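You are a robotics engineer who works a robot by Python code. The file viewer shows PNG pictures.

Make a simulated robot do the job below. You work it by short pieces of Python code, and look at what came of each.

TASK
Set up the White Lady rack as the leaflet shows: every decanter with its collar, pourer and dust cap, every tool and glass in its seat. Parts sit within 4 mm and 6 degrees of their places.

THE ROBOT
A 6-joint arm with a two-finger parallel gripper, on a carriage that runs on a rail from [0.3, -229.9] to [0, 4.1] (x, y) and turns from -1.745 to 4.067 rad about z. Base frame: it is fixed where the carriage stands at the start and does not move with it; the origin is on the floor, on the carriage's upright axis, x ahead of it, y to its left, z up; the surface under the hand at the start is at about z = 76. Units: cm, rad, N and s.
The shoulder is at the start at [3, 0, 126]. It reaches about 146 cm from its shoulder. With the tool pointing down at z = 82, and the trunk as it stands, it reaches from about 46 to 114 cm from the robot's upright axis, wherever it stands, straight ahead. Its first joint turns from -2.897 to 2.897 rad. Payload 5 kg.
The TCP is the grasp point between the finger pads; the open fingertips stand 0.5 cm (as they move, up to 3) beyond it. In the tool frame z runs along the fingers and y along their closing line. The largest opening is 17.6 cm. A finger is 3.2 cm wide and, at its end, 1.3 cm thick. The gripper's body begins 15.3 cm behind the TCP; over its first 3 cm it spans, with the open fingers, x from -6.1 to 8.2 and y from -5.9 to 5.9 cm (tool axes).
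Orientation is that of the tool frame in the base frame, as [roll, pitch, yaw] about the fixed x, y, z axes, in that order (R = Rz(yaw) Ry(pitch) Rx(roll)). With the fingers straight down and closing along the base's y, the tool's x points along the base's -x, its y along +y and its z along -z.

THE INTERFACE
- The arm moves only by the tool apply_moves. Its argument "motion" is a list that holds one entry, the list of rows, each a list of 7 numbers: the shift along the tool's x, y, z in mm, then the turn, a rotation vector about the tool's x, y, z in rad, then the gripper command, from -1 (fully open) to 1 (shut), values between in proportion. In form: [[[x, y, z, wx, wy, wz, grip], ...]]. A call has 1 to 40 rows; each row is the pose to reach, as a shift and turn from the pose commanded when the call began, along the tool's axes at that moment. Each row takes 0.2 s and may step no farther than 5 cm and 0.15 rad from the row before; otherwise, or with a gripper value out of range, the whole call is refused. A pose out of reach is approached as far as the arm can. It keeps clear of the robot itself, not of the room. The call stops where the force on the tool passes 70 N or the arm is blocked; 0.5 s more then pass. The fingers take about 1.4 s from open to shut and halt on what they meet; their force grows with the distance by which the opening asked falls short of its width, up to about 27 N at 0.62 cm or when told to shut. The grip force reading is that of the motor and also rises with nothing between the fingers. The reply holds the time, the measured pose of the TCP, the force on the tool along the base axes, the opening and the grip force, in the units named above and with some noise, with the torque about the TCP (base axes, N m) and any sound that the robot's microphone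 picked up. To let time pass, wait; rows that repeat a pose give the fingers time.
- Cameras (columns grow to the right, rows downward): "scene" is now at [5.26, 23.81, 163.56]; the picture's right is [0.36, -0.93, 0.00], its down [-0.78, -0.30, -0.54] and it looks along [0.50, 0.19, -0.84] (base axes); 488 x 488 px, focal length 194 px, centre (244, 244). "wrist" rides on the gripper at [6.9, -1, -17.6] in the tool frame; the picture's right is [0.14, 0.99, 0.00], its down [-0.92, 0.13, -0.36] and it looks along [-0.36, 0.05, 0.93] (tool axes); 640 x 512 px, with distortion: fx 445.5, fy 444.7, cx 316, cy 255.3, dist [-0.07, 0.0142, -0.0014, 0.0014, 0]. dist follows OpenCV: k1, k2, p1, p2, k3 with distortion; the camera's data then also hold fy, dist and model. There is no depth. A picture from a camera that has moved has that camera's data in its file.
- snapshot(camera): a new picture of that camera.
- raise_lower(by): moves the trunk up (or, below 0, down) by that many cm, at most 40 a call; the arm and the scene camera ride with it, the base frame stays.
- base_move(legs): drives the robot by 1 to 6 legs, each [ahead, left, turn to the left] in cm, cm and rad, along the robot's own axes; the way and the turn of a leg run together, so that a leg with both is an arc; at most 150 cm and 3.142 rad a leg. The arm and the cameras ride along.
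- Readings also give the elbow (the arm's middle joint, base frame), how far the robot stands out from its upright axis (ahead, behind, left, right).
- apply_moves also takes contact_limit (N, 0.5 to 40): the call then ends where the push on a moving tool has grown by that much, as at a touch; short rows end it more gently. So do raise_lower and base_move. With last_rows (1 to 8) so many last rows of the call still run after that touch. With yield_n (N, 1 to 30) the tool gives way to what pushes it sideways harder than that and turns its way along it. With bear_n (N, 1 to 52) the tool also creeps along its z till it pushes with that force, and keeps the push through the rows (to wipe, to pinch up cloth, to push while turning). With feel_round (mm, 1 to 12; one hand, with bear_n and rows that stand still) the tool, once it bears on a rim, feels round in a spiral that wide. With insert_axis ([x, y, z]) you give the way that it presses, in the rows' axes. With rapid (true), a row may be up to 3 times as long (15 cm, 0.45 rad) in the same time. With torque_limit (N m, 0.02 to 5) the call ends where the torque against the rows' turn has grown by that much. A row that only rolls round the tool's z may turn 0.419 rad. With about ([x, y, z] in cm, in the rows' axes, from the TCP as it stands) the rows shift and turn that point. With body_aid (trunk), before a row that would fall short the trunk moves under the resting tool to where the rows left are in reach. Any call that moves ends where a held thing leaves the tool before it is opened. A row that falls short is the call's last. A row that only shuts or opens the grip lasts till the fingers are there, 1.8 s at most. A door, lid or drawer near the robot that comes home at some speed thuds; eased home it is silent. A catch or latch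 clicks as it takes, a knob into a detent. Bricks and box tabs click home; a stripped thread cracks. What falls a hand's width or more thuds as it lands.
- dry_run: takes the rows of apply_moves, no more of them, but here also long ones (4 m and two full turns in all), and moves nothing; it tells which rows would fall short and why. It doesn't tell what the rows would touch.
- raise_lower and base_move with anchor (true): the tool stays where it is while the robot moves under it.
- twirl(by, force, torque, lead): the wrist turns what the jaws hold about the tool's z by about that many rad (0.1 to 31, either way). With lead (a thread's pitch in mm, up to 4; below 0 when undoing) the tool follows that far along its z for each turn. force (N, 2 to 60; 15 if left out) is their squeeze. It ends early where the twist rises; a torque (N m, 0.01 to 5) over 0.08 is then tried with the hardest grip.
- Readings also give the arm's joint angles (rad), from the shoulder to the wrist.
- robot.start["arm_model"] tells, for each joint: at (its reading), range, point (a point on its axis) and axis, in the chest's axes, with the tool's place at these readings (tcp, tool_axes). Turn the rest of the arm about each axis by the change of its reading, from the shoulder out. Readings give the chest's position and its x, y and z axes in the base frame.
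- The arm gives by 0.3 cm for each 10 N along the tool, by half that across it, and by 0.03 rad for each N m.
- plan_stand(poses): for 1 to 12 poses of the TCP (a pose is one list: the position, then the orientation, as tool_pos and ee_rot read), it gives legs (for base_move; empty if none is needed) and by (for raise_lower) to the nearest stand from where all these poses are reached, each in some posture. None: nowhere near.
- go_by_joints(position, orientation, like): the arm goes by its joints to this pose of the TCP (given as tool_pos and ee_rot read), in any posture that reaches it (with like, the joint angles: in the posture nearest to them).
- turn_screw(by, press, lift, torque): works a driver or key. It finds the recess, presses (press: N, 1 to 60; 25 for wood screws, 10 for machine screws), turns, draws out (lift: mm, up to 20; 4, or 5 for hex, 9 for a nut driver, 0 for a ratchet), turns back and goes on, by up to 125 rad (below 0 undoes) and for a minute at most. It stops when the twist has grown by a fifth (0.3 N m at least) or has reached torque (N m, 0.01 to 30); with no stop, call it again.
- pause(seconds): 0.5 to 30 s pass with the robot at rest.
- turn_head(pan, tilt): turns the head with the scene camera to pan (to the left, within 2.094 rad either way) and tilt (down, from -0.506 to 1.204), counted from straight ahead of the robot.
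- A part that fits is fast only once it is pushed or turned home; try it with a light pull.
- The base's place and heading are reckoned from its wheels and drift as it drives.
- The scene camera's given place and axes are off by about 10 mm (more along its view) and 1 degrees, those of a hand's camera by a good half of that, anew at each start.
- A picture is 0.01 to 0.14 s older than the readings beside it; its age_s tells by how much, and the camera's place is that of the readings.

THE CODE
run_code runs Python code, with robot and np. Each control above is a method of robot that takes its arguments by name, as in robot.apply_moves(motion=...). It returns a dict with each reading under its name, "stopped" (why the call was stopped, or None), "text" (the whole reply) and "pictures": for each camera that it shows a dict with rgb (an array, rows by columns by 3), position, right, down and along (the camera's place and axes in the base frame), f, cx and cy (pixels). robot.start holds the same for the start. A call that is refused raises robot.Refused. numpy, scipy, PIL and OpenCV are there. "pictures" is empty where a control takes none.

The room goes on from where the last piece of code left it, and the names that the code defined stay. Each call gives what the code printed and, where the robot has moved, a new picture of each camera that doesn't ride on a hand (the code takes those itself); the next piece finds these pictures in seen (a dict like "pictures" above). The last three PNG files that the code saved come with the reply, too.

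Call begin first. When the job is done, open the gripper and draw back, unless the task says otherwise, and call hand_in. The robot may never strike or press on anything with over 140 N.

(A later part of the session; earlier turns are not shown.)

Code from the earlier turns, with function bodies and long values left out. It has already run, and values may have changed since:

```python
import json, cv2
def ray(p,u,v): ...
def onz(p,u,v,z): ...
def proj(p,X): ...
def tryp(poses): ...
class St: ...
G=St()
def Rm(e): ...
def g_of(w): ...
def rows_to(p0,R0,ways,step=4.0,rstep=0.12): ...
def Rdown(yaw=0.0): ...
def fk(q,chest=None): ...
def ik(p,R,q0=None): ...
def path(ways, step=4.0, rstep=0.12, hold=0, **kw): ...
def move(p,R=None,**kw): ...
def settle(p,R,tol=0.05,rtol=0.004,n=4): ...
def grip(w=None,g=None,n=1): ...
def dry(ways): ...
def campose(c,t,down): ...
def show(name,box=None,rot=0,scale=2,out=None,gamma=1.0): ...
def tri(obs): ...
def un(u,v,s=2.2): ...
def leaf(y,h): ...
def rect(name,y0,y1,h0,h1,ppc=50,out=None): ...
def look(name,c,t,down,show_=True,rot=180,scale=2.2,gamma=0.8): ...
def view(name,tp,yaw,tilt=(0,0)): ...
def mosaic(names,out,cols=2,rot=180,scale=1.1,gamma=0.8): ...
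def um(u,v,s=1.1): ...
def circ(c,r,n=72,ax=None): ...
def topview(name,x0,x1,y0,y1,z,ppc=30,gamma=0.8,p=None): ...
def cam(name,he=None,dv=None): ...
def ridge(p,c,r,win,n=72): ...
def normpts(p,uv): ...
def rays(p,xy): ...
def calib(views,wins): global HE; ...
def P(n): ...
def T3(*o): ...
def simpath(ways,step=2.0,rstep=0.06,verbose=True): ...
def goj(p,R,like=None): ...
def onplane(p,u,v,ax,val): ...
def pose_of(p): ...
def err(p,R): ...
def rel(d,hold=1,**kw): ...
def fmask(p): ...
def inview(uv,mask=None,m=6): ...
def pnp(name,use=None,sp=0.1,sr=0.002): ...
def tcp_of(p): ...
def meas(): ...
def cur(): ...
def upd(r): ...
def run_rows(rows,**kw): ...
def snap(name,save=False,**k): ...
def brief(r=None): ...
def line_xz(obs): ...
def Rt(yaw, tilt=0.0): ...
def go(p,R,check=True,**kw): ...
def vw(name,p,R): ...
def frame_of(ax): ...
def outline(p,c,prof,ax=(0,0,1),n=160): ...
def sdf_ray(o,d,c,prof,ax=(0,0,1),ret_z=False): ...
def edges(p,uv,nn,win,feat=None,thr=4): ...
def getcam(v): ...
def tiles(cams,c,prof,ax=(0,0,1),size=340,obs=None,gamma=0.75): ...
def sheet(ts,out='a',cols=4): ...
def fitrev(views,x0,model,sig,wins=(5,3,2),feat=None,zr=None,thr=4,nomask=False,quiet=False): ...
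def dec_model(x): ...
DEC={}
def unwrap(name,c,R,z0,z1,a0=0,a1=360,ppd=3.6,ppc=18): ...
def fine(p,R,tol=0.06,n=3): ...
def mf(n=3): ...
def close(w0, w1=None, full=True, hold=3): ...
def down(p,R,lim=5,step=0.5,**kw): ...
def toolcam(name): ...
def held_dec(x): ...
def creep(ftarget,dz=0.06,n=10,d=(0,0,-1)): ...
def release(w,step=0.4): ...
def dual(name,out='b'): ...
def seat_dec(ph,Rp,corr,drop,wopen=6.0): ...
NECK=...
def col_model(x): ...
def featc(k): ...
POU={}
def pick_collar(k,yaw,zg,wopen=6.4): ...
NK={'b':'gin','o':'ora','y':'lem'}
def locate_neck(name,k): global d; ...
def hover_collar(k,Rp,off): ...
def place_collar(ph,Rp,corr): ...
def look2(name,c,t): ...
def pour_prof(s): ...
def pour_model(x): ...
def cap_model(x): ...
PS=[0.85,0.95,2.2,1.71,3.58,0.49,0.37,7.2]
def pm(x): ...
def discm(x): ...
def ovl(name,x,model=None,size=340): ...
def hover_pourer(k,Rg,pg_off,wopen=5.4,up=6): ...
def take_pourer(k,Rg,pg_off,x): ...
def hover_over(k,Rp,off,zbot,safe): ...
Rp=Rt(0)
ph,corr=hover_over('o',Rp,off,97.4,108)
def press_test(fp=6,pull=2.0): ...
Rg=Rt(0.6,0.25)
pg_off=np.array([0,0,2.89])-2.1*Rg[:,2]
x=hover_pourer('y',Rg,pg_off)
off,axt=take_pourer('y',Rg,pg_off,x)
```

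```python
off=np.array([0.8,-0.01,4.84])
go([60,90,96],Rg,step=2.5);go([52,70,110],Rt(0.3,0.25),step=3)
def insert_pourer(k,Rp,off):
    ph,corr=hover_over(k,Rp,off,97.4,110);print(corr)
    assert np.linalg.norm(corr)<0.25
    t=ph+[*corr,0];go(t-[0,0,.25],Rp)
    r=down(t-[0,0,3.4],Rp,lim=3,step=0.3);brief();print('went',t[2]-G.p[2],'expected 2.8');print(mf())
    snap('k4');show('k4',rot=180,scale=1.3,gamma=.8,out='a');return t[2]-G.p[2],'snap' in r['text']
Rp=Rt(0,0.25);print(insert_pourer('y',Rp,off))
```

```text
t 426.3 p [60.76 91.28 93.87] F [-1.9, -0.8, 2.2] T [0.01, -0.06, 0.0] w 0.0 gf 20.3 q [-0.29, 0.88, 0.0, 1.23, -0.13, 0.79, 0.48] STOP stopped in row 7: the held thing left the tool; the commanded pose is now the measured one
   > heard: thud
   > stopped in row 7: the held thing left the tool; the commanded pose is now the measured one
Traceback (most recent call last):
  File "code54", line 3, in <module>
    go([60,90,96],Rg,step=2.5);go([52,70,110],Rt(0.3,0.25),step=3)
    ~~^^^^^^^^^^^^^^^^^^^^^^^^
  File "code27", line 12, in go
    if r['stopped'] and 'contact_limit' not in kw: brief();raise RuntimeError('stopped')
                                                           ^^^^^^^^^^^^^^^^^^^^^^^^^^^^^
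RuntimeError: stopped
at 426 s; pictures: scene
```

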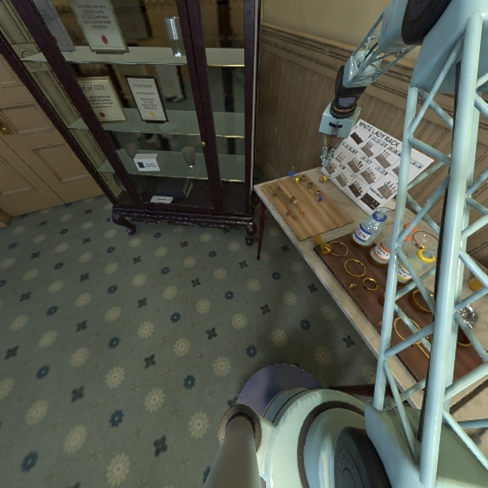

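```python
grip(g=-1);snap('z1');brief()
vw('z2',[58,88,97],Rt(0.5,0.05))
show('z1',rot=180,scale=2,gamma=.8,out='a');show('z2',rot=180,scale=2,gamma=.8,out='b')
```

```text
t 429.1 p [60.76 91.28 93.87] F [0.6, -0.2, 0.5] T [0.02, -0.01, -0.01] w 17.6 gf 0.1 q [-0.29, 0.88, 0.0, 1.23, -0.13, 0.79, 0.48] 
   > mean force: [-0.05, -0.16, -0.01]
z2 [57.98 88.   96.87] [-0.27  0.89  0.    1.12 -0.03  1.09  0.49]
at 430 s; pictures: scene, a.png, b.png
```

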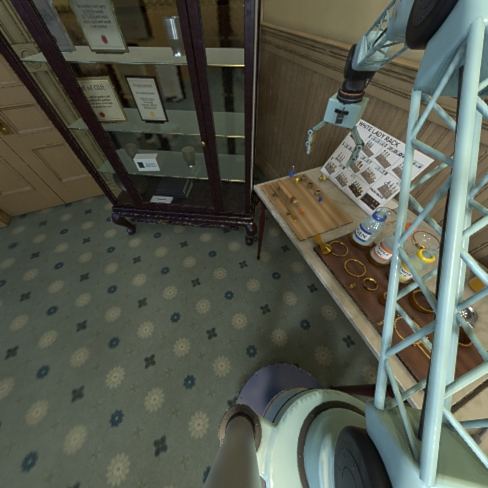

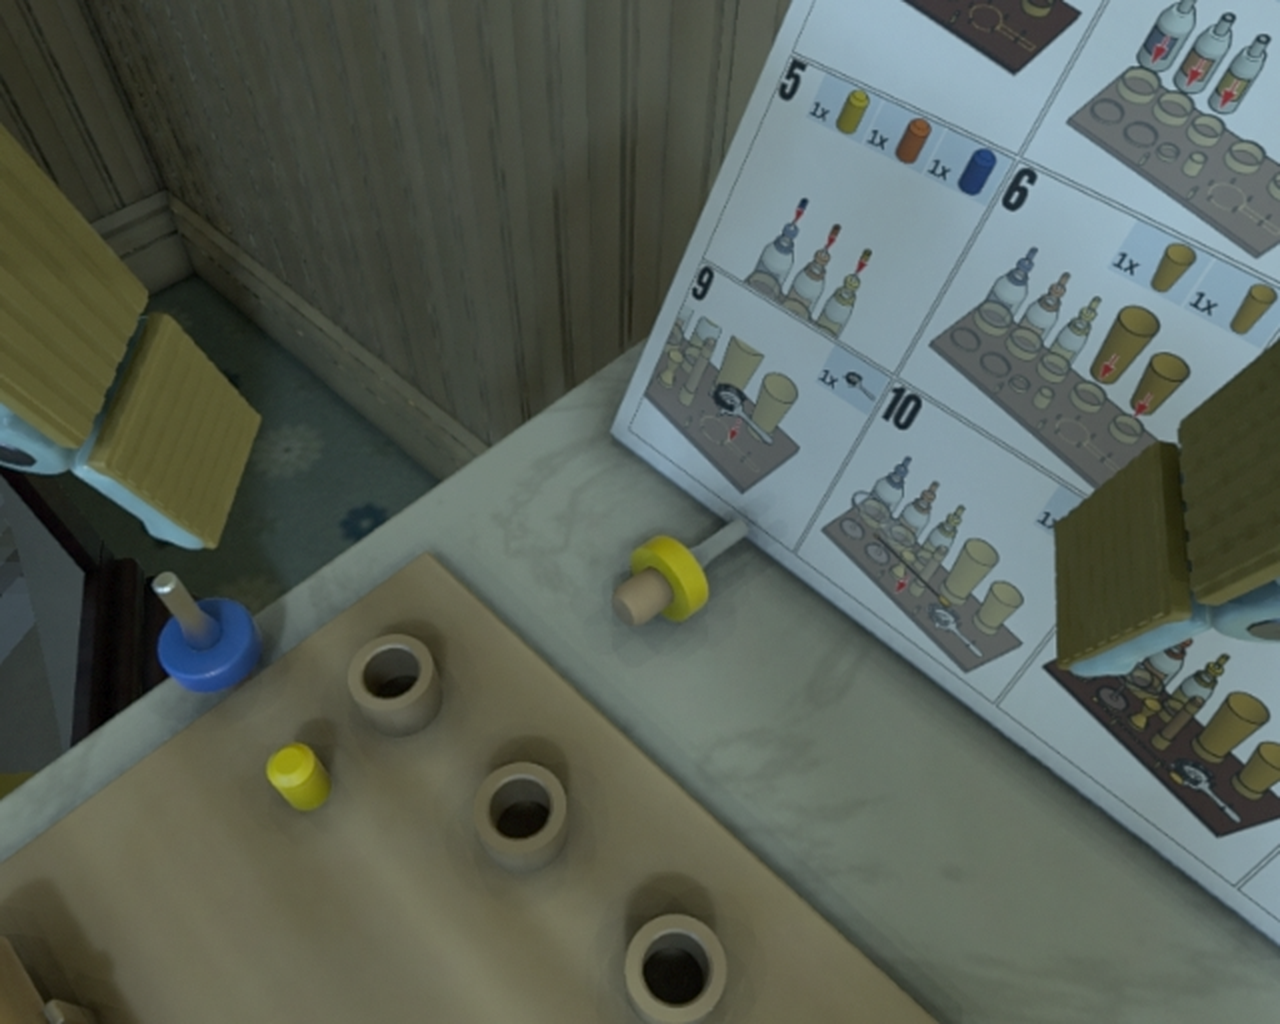

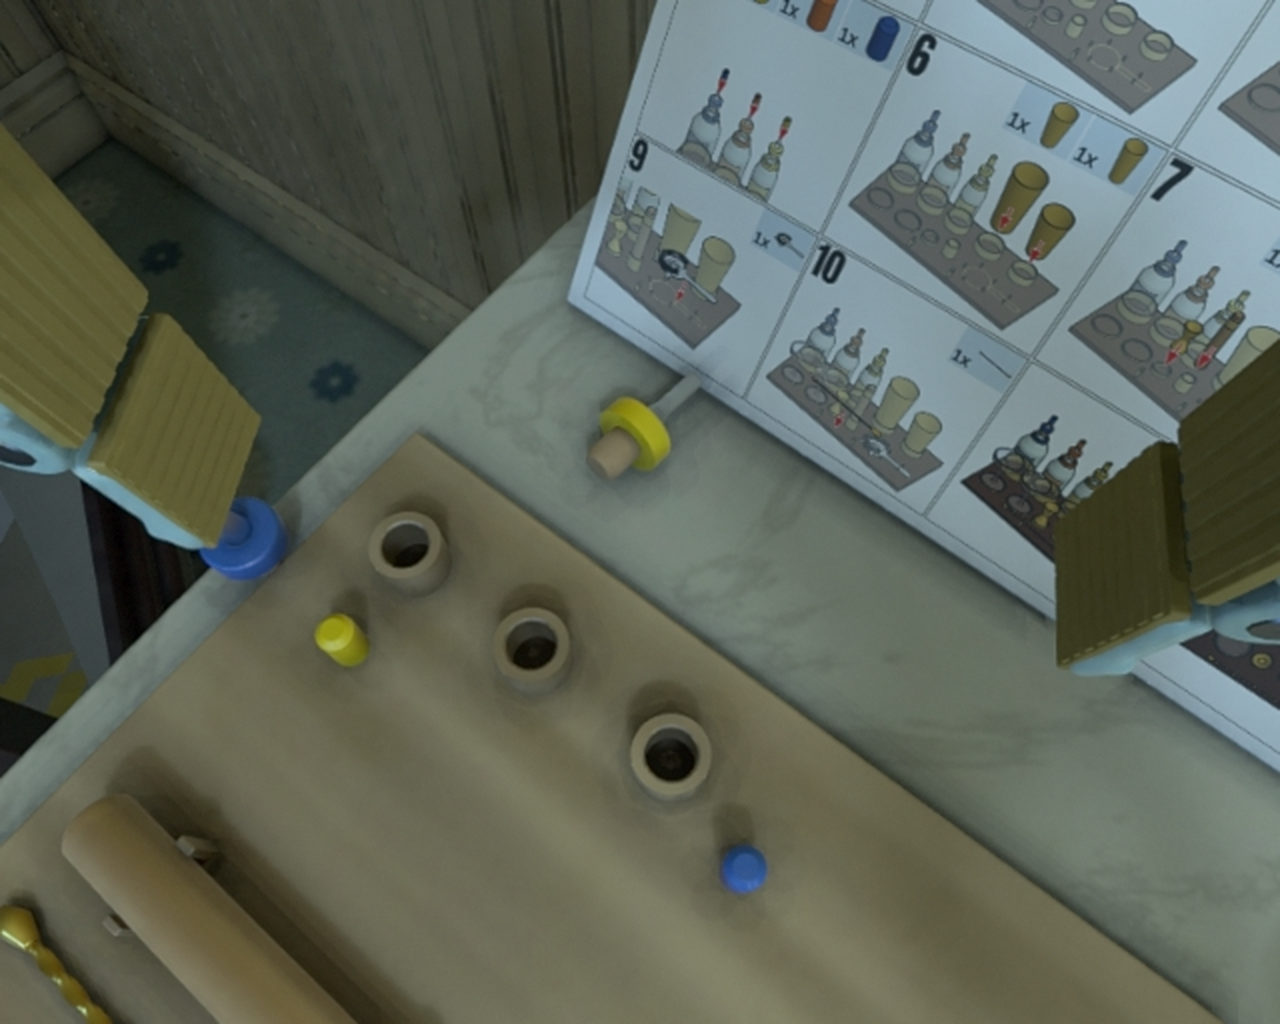

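```python
def lie(x): # disc centre xyz, azimuth, elevation
    ax=np.array([np.cos(x[3])*np.cos(x[4]),np.sin(x[3])*np.cos(x[4]),np.sin(x[4])]);return np.array(x[:3])-2.89*ax,pour_prof(PS),ax
u2=lambda u,v:un(u,v,2)
a=tri([(P('z1'),*u2(670,578)),(P('z2'),*u2(635,433))]);b=tri([(P('z1'),*u2(742,525)),(P('z2'),*u2(693,381))]);print(a,b)
vw('z3',[62,92,90],Rt(1.2,0.25))
v=b[0]-a[0]
xl=fitrev(['z1','z2','z3'],[*a[0],np.arctan2(v[1],v[0]),np.arcsin(v[2]/np.linalg.norm(v))],lie,[.3,.3,.3,.2,.3],wins=(5,3,2,2),thr=3);sheet(tiles(*G.fit[:4],size=450),'a',3)
for tl in(0,0.1,0.2):
    R=Rt(xl[3],tl);print(tl,ik(xl[:3]-1.5*R[:,2],R))
```

```text
(array([67.851, 95.828, 79.284]), [0.006, 0.006]) (array([70.396, 94.584, 81.529]), [0.022, 0.022])
z3 [62.07 92.09 90.03] [-0.24  0.93  0.    1.2   0.09  0.78 -0.31]
fit [67.957 95.893 79.065 -0.452  0.659] [(140, 0.046), (128, 0.035), (96, 0.055)]
0 (array([-0.233,  1.352,  0.   ,  0.397, -0.   ,  1.393,  1.393]), 4.382706572368941e-14)
0.1 (array([-0.264,  1.321,  0.   ,  0.474, -0.102,  1.333,  1.447]), 1.8719199867999442e-12)
0.2 (array([-0.295,  1.304,  0.   ,  0.526, -0.207,  1.294,  1.51 ]), 4.401150734550337e-13)
at 432 s; pictures: scene, a.png
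```

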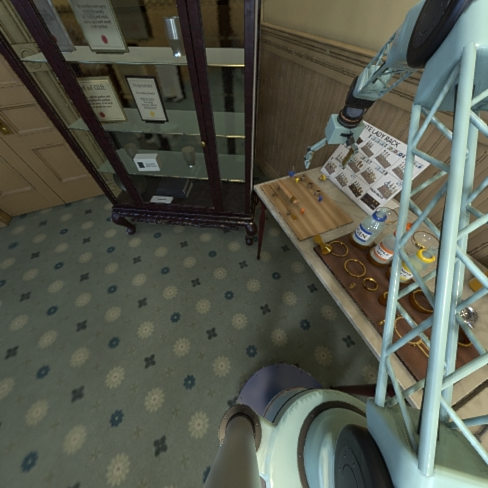

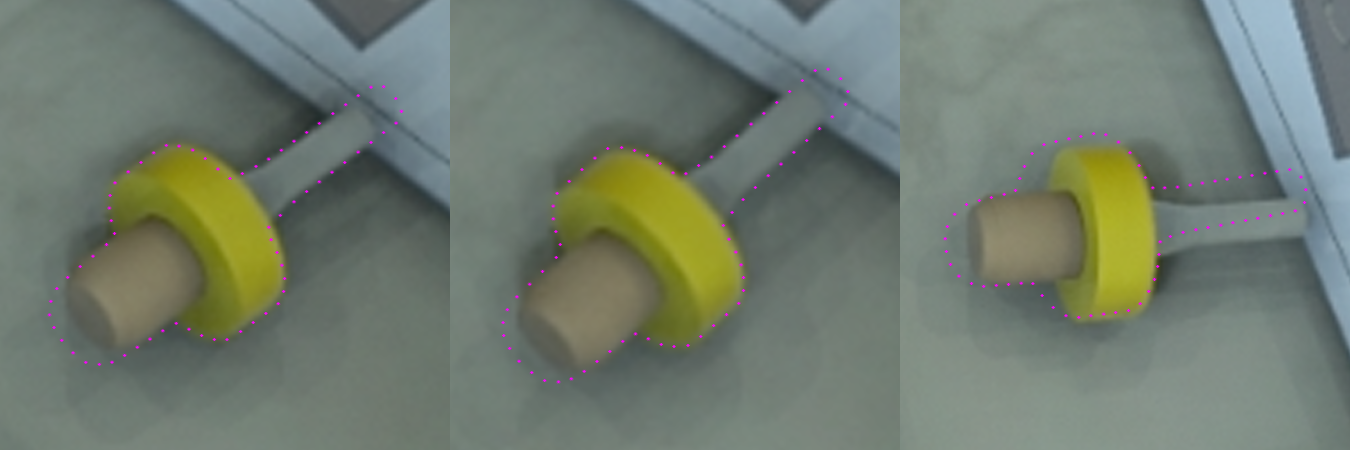

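```python
a=onz(P('z1'),*u2(670,578),77.7);b=onz(P('z1'),*u2(742,525),77.7);v=b-a;print(a,b)
xl=fitrev(['z1','z2','z3'],[*a,np.arctan2(v[1],v[0]),0],lie,[.3,.3,.3,.2,.3],wins=(6,4,3,2,2),thr=3);sheet(tiles(*G.fit[:4],size=450),'a',3)
def lie2(x):
    c,_,ax=lie(x[:5]);return np.array(x[:3])-(x[7]+x[9])/2*ax,pour_prof(x[5:13]),ax
xl2=fitrev(['z1','z2','z3'],[*xl,*PS],lie2,[.3,.3,.3,.2,.3,.1,.1,.2,.05,.2,.05,.03,.2],wins=(2,2),thr=3);sheet(tiles(*G.fit[:4],size=450),'b',3)
for tl in(-0.1,0,0.1,0.2):
    R=Rt(xl[3],tl);print(tl,ik(xl[:3]-1.5*R[:,2],R))
```

```text
[68.67  96.457 77.7  ] [72.896 96.047 77.7  ]
fit [68.498 96.36  77.855 -0.102 -0.04 ] [(140, 0.062), (119, 0.033), (148, 0.017)]
fit [68.487 96.348 77.893 -0.107 -0.035  0.839  0.932  2.239  1.716  3.626  0.484  0.372  7.208] [(142, 0.054), (120, 0.033), (148, 0.017)]
-0.1 (array([-0.206,  1.462,  0.   ,  0.165,  0.085,  1.54 ,  1.014]), 1.1296622076824094)
0 (array([-0.232,  1.425,  0.   ,  0.249, -0.   ,  1.467,  1.042]), 1.7871726334297855e-11)
0.1 (array([-0.259,  1.309,  0.   ,  0.529, -0.092,  1.257,  1.096]), 5.469971058685813e-14)
0.2 (array([-0.287,  1.255,  0.   ,  0.668, -0.196,  1.134,  1.173]), 1.834018103178362e-10)
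at 432 s; pictures: a.png, b.png
```

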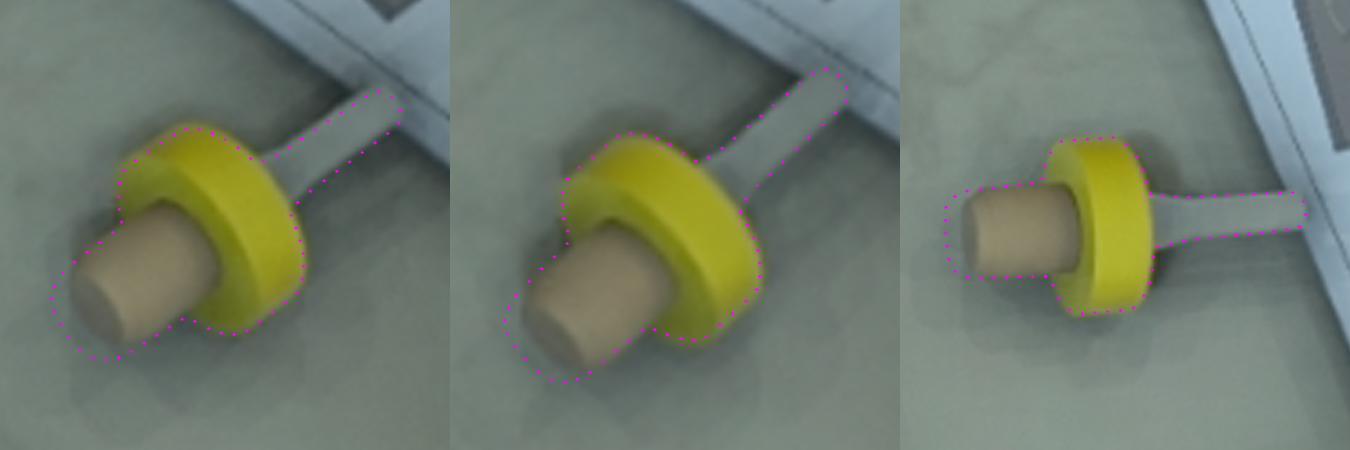

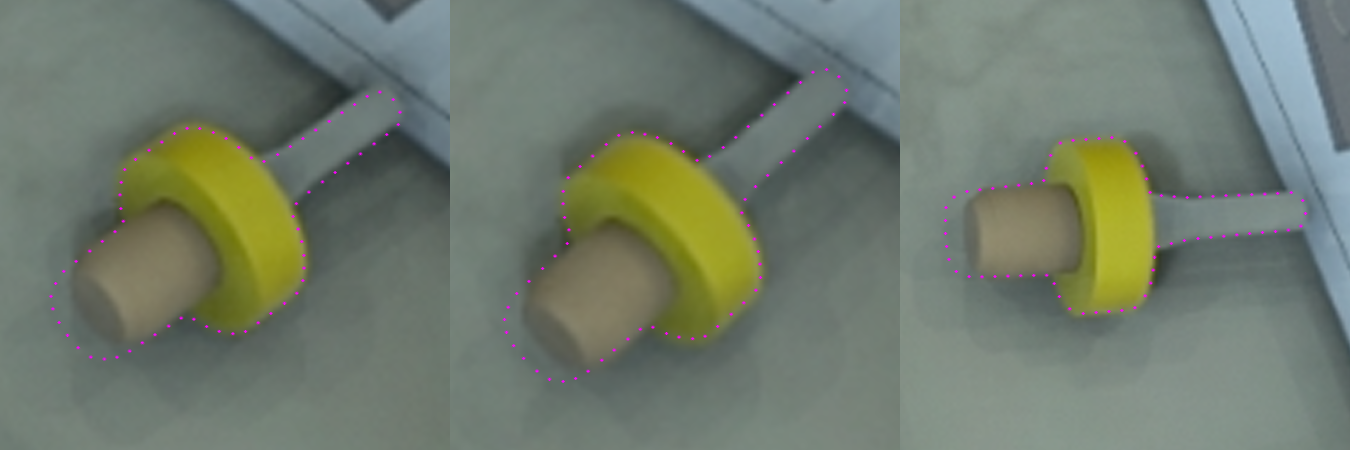

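```python
PS=[0.85,0.94,2.0,1.71,3.4,0.485,0.37,7.0];DC=2.7
def lie(x):
    ax=np.array([np.cos(x[3])*np.cos(x[4]),np.sin(x[3])*np.cos(x[4]),np.sin(x[4])]);return np.array(x[:3])-DC*ax,pour_prof(PS),ax
xl=fitrev(['z1','z2','z3'],xl,lie,[.3,.3,.3,.2,.3],wins=(3,2,2),thr=3)
Rg=Rt(xl[3],0.08)
for phi in(1.57,1.3,1.8):
    simpath([([67,95,88],Rg),(xl[:3]-1.6*Rg[:,2],Rg),([64,93,86],Rg),([50,72,104],Rg),([50,45,112],Rt(0.7,0.1)),([55,25,112],Rt(phi,0.5)),([55,28,108],Rt(phi,1.68)),([55.4,31.6,98],Rt(phi,1.68))])
```

```text
fit [68.559 96.389 77.807 -0.095 -0.062] [(147, 0.054), (127, 0.047), (159, 0.021)]
err 5.83 maxjump 0.14 min|q6| 0.68 end [ 0.84   0.894  0.     2.238  1.365  1.615 -3.002]
err 9.43 maxjump 0.17 min|q6| 0.62 end [ 0.855  0.828  0.     2.371  1.566  1.556 -3.002]
err 2.89 maxjump 0.12 min|q6| 0.71 end [ 0.808  0.942  0.     2.125  1.215  1.677 -3.002]
at 432 s; pictures: none, as the robot has not moved
```

```python
az=xl[3];Rg=Rt(az+np.pi,-0.08)
W=[([58,88,98],Rt(1.2,0.05)),([58,88,98],Rt(2.4,0)),([65,94,90],Rg),(xl[:3]-1.6*Rg[:,2],Rg)]
simpath(W)
W+=[([64,93,86],Rg),([50,80,92],Rg),([48,78,92],Rt(1.5,0)),([48,78,92],Rt(0,0)),([48,78,92],Rt(-1.57,0)),([45,60,112],Rt(-1.57,0)),([52,25,114],Rt(-1.57,-0.6)),([55,25,108],Rt(-1.57,-1.68)),([55.4,31.6,98],Rt(-1.57,-1.68))]
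e,j,Q=simpath(W);print(Q.min(0),Q.max(0))
for w in W[:3]: go(*w)
grip(w=5.6)
pg=xl[:3]-1.6*Rg[:,2]
go(pg+[0,0,5],Rg,step=2);fine(pg+[0,0,5],Rg);snap('z4');brief()
x1=fitrev(['z3','z4'],xl,lie,[.3,.3,.3,.2,.3],wins=(4,2,2),thr=3);dual('z4')
```

```text
err 0.00 maxjump 0.07 min|q6| 0.78 end [-0.253  1.325  0.     0.489 -0.073  1.29  -2.067]
err 0.00 maxjump 0.10 min|q6| 0.76 end [ 0.844  0.961  0.     2.323  1.42   1.659 -0.142]
[-0.319  0.118  0.     0.489 -0.097  0.756 -2.067] [0.971 1.325 0.    2.349 1.42  1.687 2.577]
t 440.7 p [68.43 96.35 84.4 ] F [0.2, -0.1, -0.2] T [-0.06, 0.02, 0.0] w 5.62 gf 0.0 q [-0.25, 1.3, 0.0, 0.45, -0.07, 1.35, -2.08] 
fit [68.591 96.317 77.919 -0.081 -0.092] [(141, 0.021), (143, 0.026)]
at 441 s; pictures: scene, b.png
```

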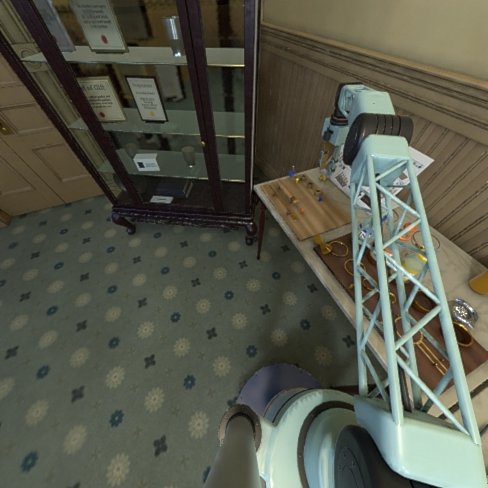

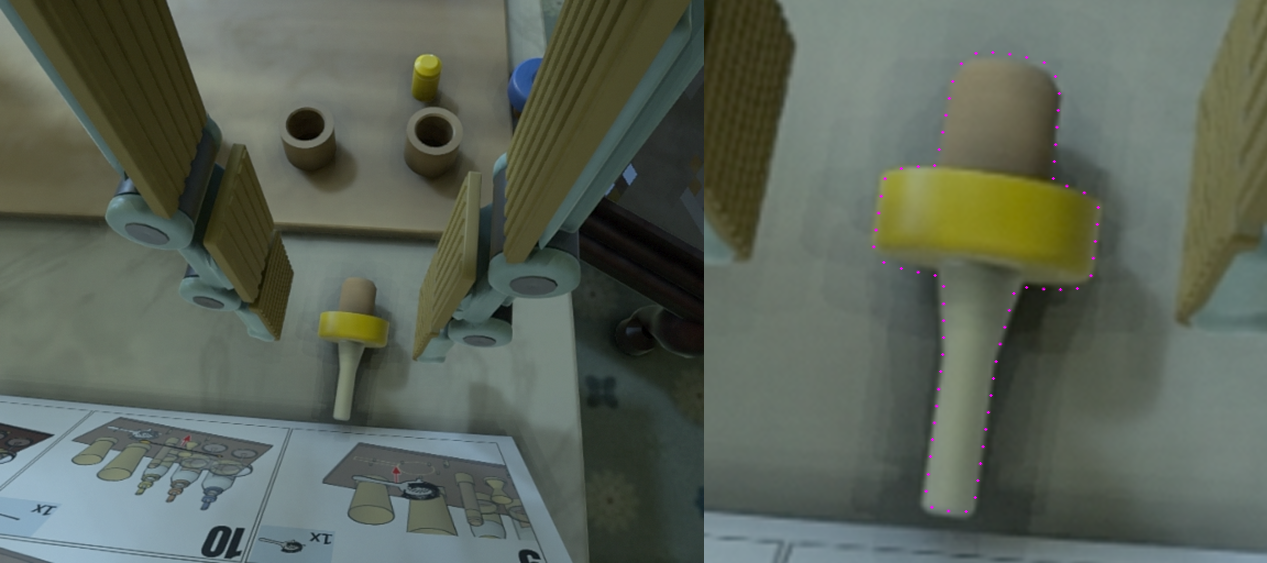

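```python
Rg=Rt(-0.085+np.pi,-0.08);cd=np.array([68.58,96.33,77.87])
pg=cd-1.6*Rg[:,2];print(pg)
go(pg+[0,0,2],Rg,step=1)
r=down(pg,Rg,lim=2.5,step=0.3);brief()
if r['stopped']: go(G.p+[0,0,0.2],Rg)
close(3.4,3.05,full=False,hold=4);brief();snap('z5')
go(G.p+[-0.5,0,1.5],Rg,step=0.5);snap('z6')
def watch(n=3,sec=2,feat=featc('y'),thr=60):
    for i in range(n):
        r=robot.pause(seconds=sec);p=robot.snapshot(camera='wrist')['pictures']['wrist']
        m=feat(p['rgb'].astype(float))[130:290,270:380]>thr;yy,xx=np.nonzero(m)
        print('  centroid %.2f %.2f n %d'%(xx.mean(),yy.mean(),len(xx)),r['grip_width'],r['grip_force'])
watch(4,thr=110);snap('z7');mosaic(['z5','z7'],'a')
```

```text
[68.453 96.341 79.465]
t 443.8 p [68.45 96.3  79.43] F [0.0, 0.3, -0.5] T [0.02, -0.06, 0.02] w 5.62 gf 0.1 q [-0.25, 1.32, 0.0, 0.49, -0.07, 1.29, -2.08] 
t 445.7 p [68.45 96.3  79.43] F [-0.8, 0.0, 0.4] T [0.02, 0.02, 0.02] w 3.44 gf 12.5 q [-0.25, 1.32, 0.0, 0.49, -0.07, 1.29, -2.08] 
   > mean force: [0.01, -0.11, -0.07]
  centroid 41.22 116.32 n 244 3.44 13.4
  centroid 41.24 117.74 n 125 3.44 12.6
  centroid 40.97 116.63 n 219 3.44 12.4
  centroid 40.90 116.96 n 158 3.44 13.1
at 455 s; pictures: scene, a.png
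```

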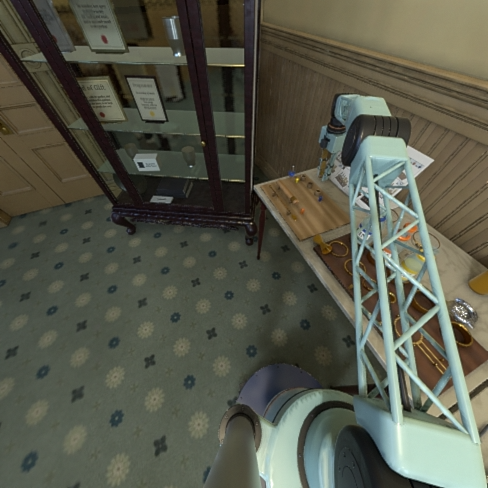

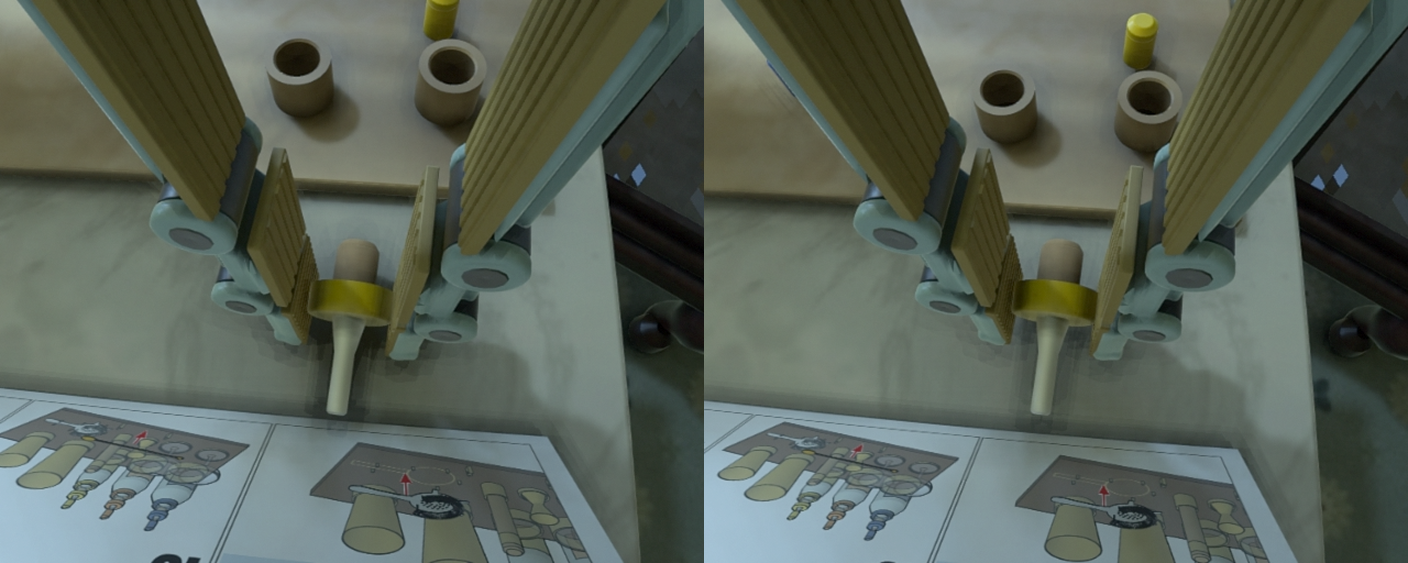

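```python
def lie_t(x): # tool frame: disc centre, axis = +x tilted by a (toward y) and b (toward z)
    ax=np.array([np.cos(x[3])*np.cos(x[4]),np.sin(x[3])*np.cos(x[4]),np.sin(x[4])]);return np.array(x[:3])-DC*ax,pour_prof(PS),ax
xt0=np.array([0,0,1.58,0,0.15]);sg=[.2,.1,.1,.05,.1]
for n in['z5','z7']: xt=fitrev([toolcam(n)],xt0,lie_t,sg,wins=(4,2,2),thr=3,nomask=True)
go([65,93,86.5],Rg,step=1);go([52,78,87.5],Rg,step=1.5);snap('z8')
xt=fitrev([toolcam('z8')],xt0,lie_t,sg,wins=(4,2,2),thr=3,nomask=True)
go([50,76,89],Rg,step=1)
for yw in(1.5,0,-1.57): go([50,76,89],Rt(yw,-0.08),rstep=0.1)
snap('z9');xt=fitrev([toolcam('z9')],xt0,lie_t,sg,wins=(4,2,2),thr=3,nomask=True);dual('z9');brief()
```

```text
fit [ 0.082 -0.004  1.576 -0.019  0.111] [(140, 0.013)]
fit [-0.032  0.002  1.574 -0.014  0.214] [(139, 0.019)]
fit [-0.042 -0.009  1.589 -0.018  0.226] [(140, 0.023)]
fit [-0.044  0.005  1.577 -0.004  0.226] [(127, 0.02)]
t 473.5 p [50.08 76.   88.95] F [-0.9, 0.3, 0.1] T [0.0, 0.0, -0.01] w 3.44 gf 13.1 q [-0.24, 0.74, 0.0, 1.64, 0.08, 0.7, 2.46]
at 473 s; pictures: scene, b.png
```

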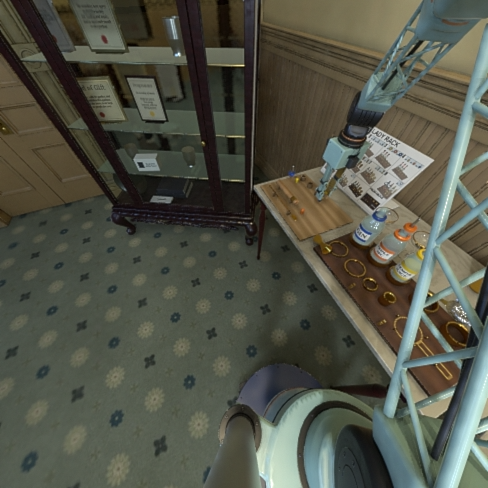

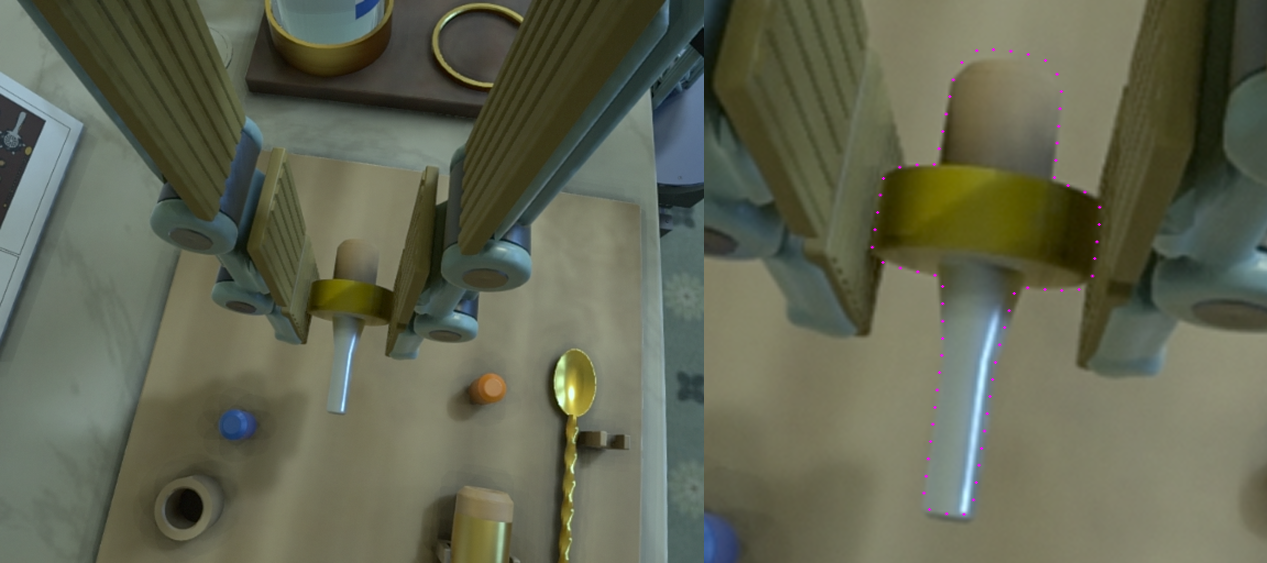

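```python
def crop_ovl(name,box,scale,curves=(),p=None,gamma=.7):
    a=(255*(G.pics[name]['rgb']/255.)**gamma).astype(np.uint8)
    x0,y0,x1,y1=box;M=np.array([[-scale,0,x1*scale],[0,-scale,y1*scale]],float)
    im=cv2.warpAffine(a,M,(int((x1-x0)*scale),int((y1-y0)*scale)),flags=cv2.INTER_CUBIC)
    for X in curves:
        for q in proj(p or P(name),X)@M[:,:2].T+M[:,2]: cv2.circle(im,tuple((q*8).round().astype(int)),8,(255,0,255),-1,cv2.LINE_AA,3)
    return im
ims=[]
box=(275,125,370,305)
for n in['z5','z7','z9']: ims.append(crop_ovl(n,box,5))
sheet(ims,'a',3)
ims=[]
for b in(0.08,0.15,0.22):
    x=fitrev([toolcam('z9')],[0,0,1.58,0,b],lie_t,[.2,.1,.2,.05,.001],wins=(3,2),thr=3,nomask=True);c,prof,ax=lie_t(x)
    ims.append(crop_ovl('z9',box,5,[circ(c+ax*z,r,36,ax) for z,r in[(3.4,1.58),(2.1,1.71),(7,0.33),(0,0.7)]],p=toolcam('z9')))
sheet(ims,'b',3)
```

```text
fit [-0.009  0.001  1.636 -0.014  0.08 ] [(120, 0.027)]
fit [-0.013  0.005  1.66  -0.008  0.15 ] [(125, 0.026)]
fit [-0.045  0.005  1.576 -0.004  0.22 ] [(129, 0.022)]
at 473 s; pictures: a.png, b.png
```

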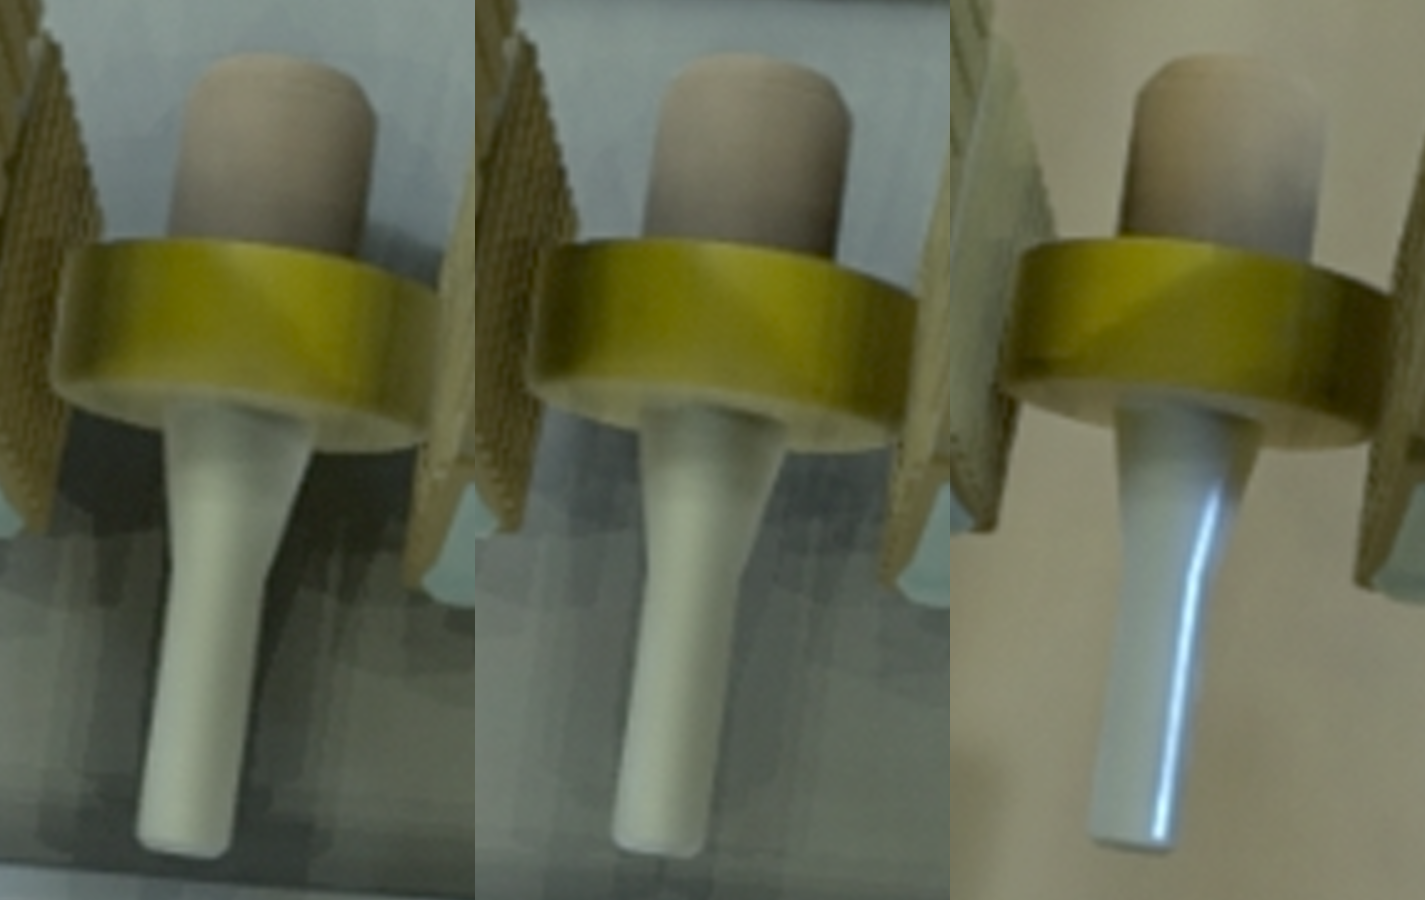

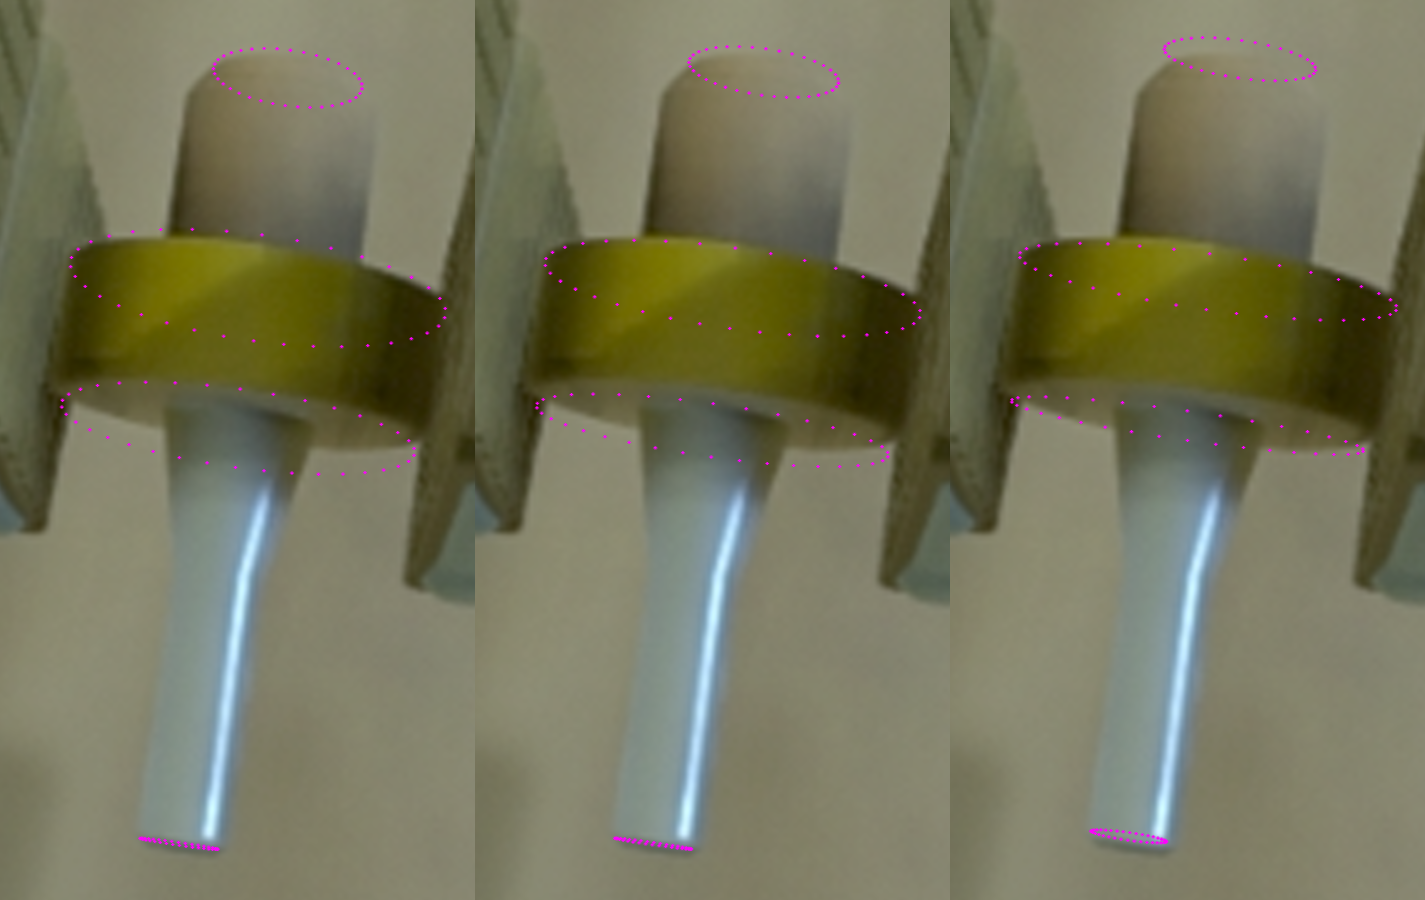

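```python
b=0.14;axt=np.array([np.cos(b),0,np.sin(b)]);off=np.array([0.03,0,1.6])-2.65*axt
Rp=Rt(-np.pi/2,-(np.pi/2+b));print(Rp@axt)
go([46,68,108],Rt(-1.57,-0.08),step=1.5)
go([46,30,110],Rt(-1.57,-0.3),step=2)
go([52,26,110],Rp,step=2,rstep=0.08)
n=NECK['lem'];ph=np.array([55.36,33.22,97.4])-Rp@off
go(ph+[0,0,4],Rp,step=1.5);snap('y1');go(ph,Rp,step=1);fine(ph,Rp);snap('y2');brief()
d=DEC['lem']
x=fitrev(['y1','y2'],[*n[:3],0,0],held_dec,[.15,.15,.1,.001,.001],thr=2,wins=(4,2,2),zr=(5,19.5));t=tiles(*G.fit[:4],size=563)
show('y2',rot=0,scale=2,gamma=.8,out='a');sheet(t,'b',2)
```

```text
[ 0. -0.  1.]
t 488.9 p [55.36 31.64 99.79] F [-0.2, 0.2, 0.1] T [-0.03, 0.0, 0.06] w 3.44 gf 12.5 q [0.84, 0.95, 0.0, 2.33, 1.42, 1.69, -0.13] 
fit [55.449 33.114 77.396  0.    -0.   ] [(60, 0.017), (64, 0.019)]
at 489 s; pictures: scene, a.png, b.png
```

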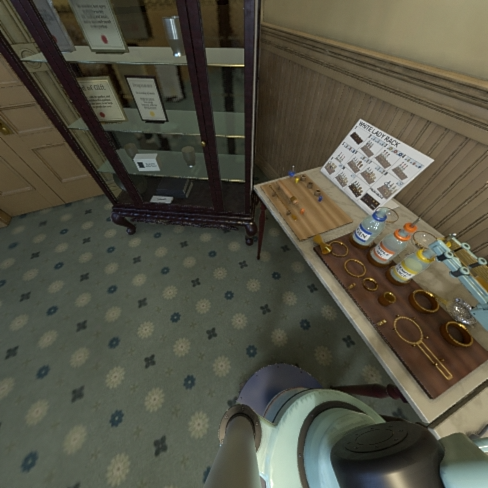

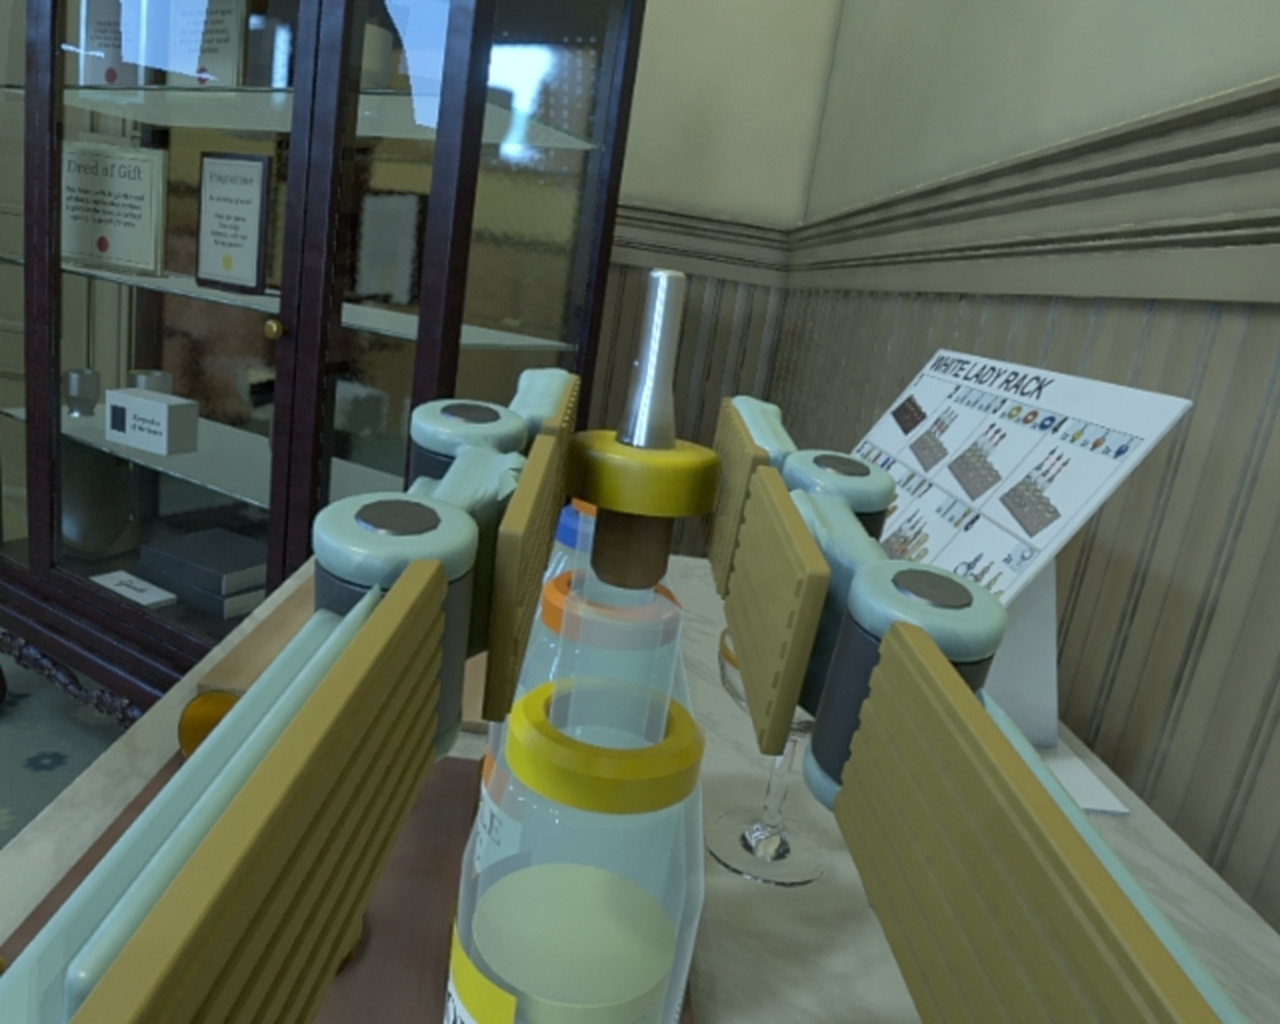

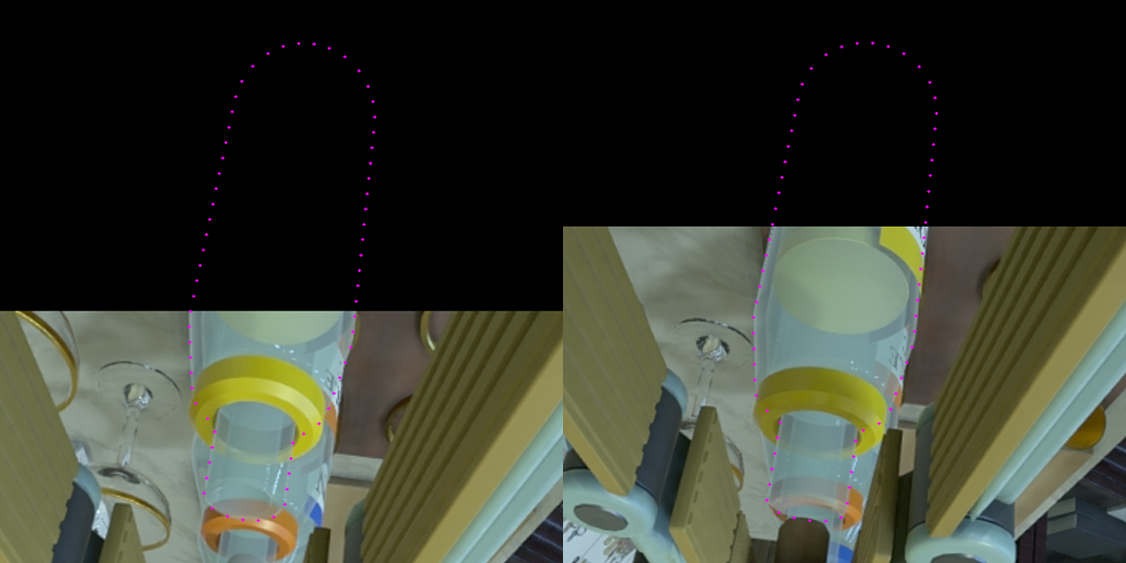

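```python
p=P('y2');cb=p['tp']+p['tR']@off;print(cb,p['tR']@axt)
nk=np.array([55.36,33.22,0])
cv=[circ(nk+[0,0,96.75],1.4,40),circ(nk+[0,0,94.0],1.4,40),circ(cb,0.62,30),circ(cb+[0,0,0.35],0.87,30)]
im1=crop_ovl('y2',(240,230,370,410),5.5,cv)[::-1,::-1];im0=crop_ovl('y2',(240,230,370,410),5.5)[::-1,::-1]
sheet([im0,im1],'a',2)
```

```text
[55.359 33.221 97.387] [0.    0.002 1.   ]
at 489 s; pictures: a.png
```

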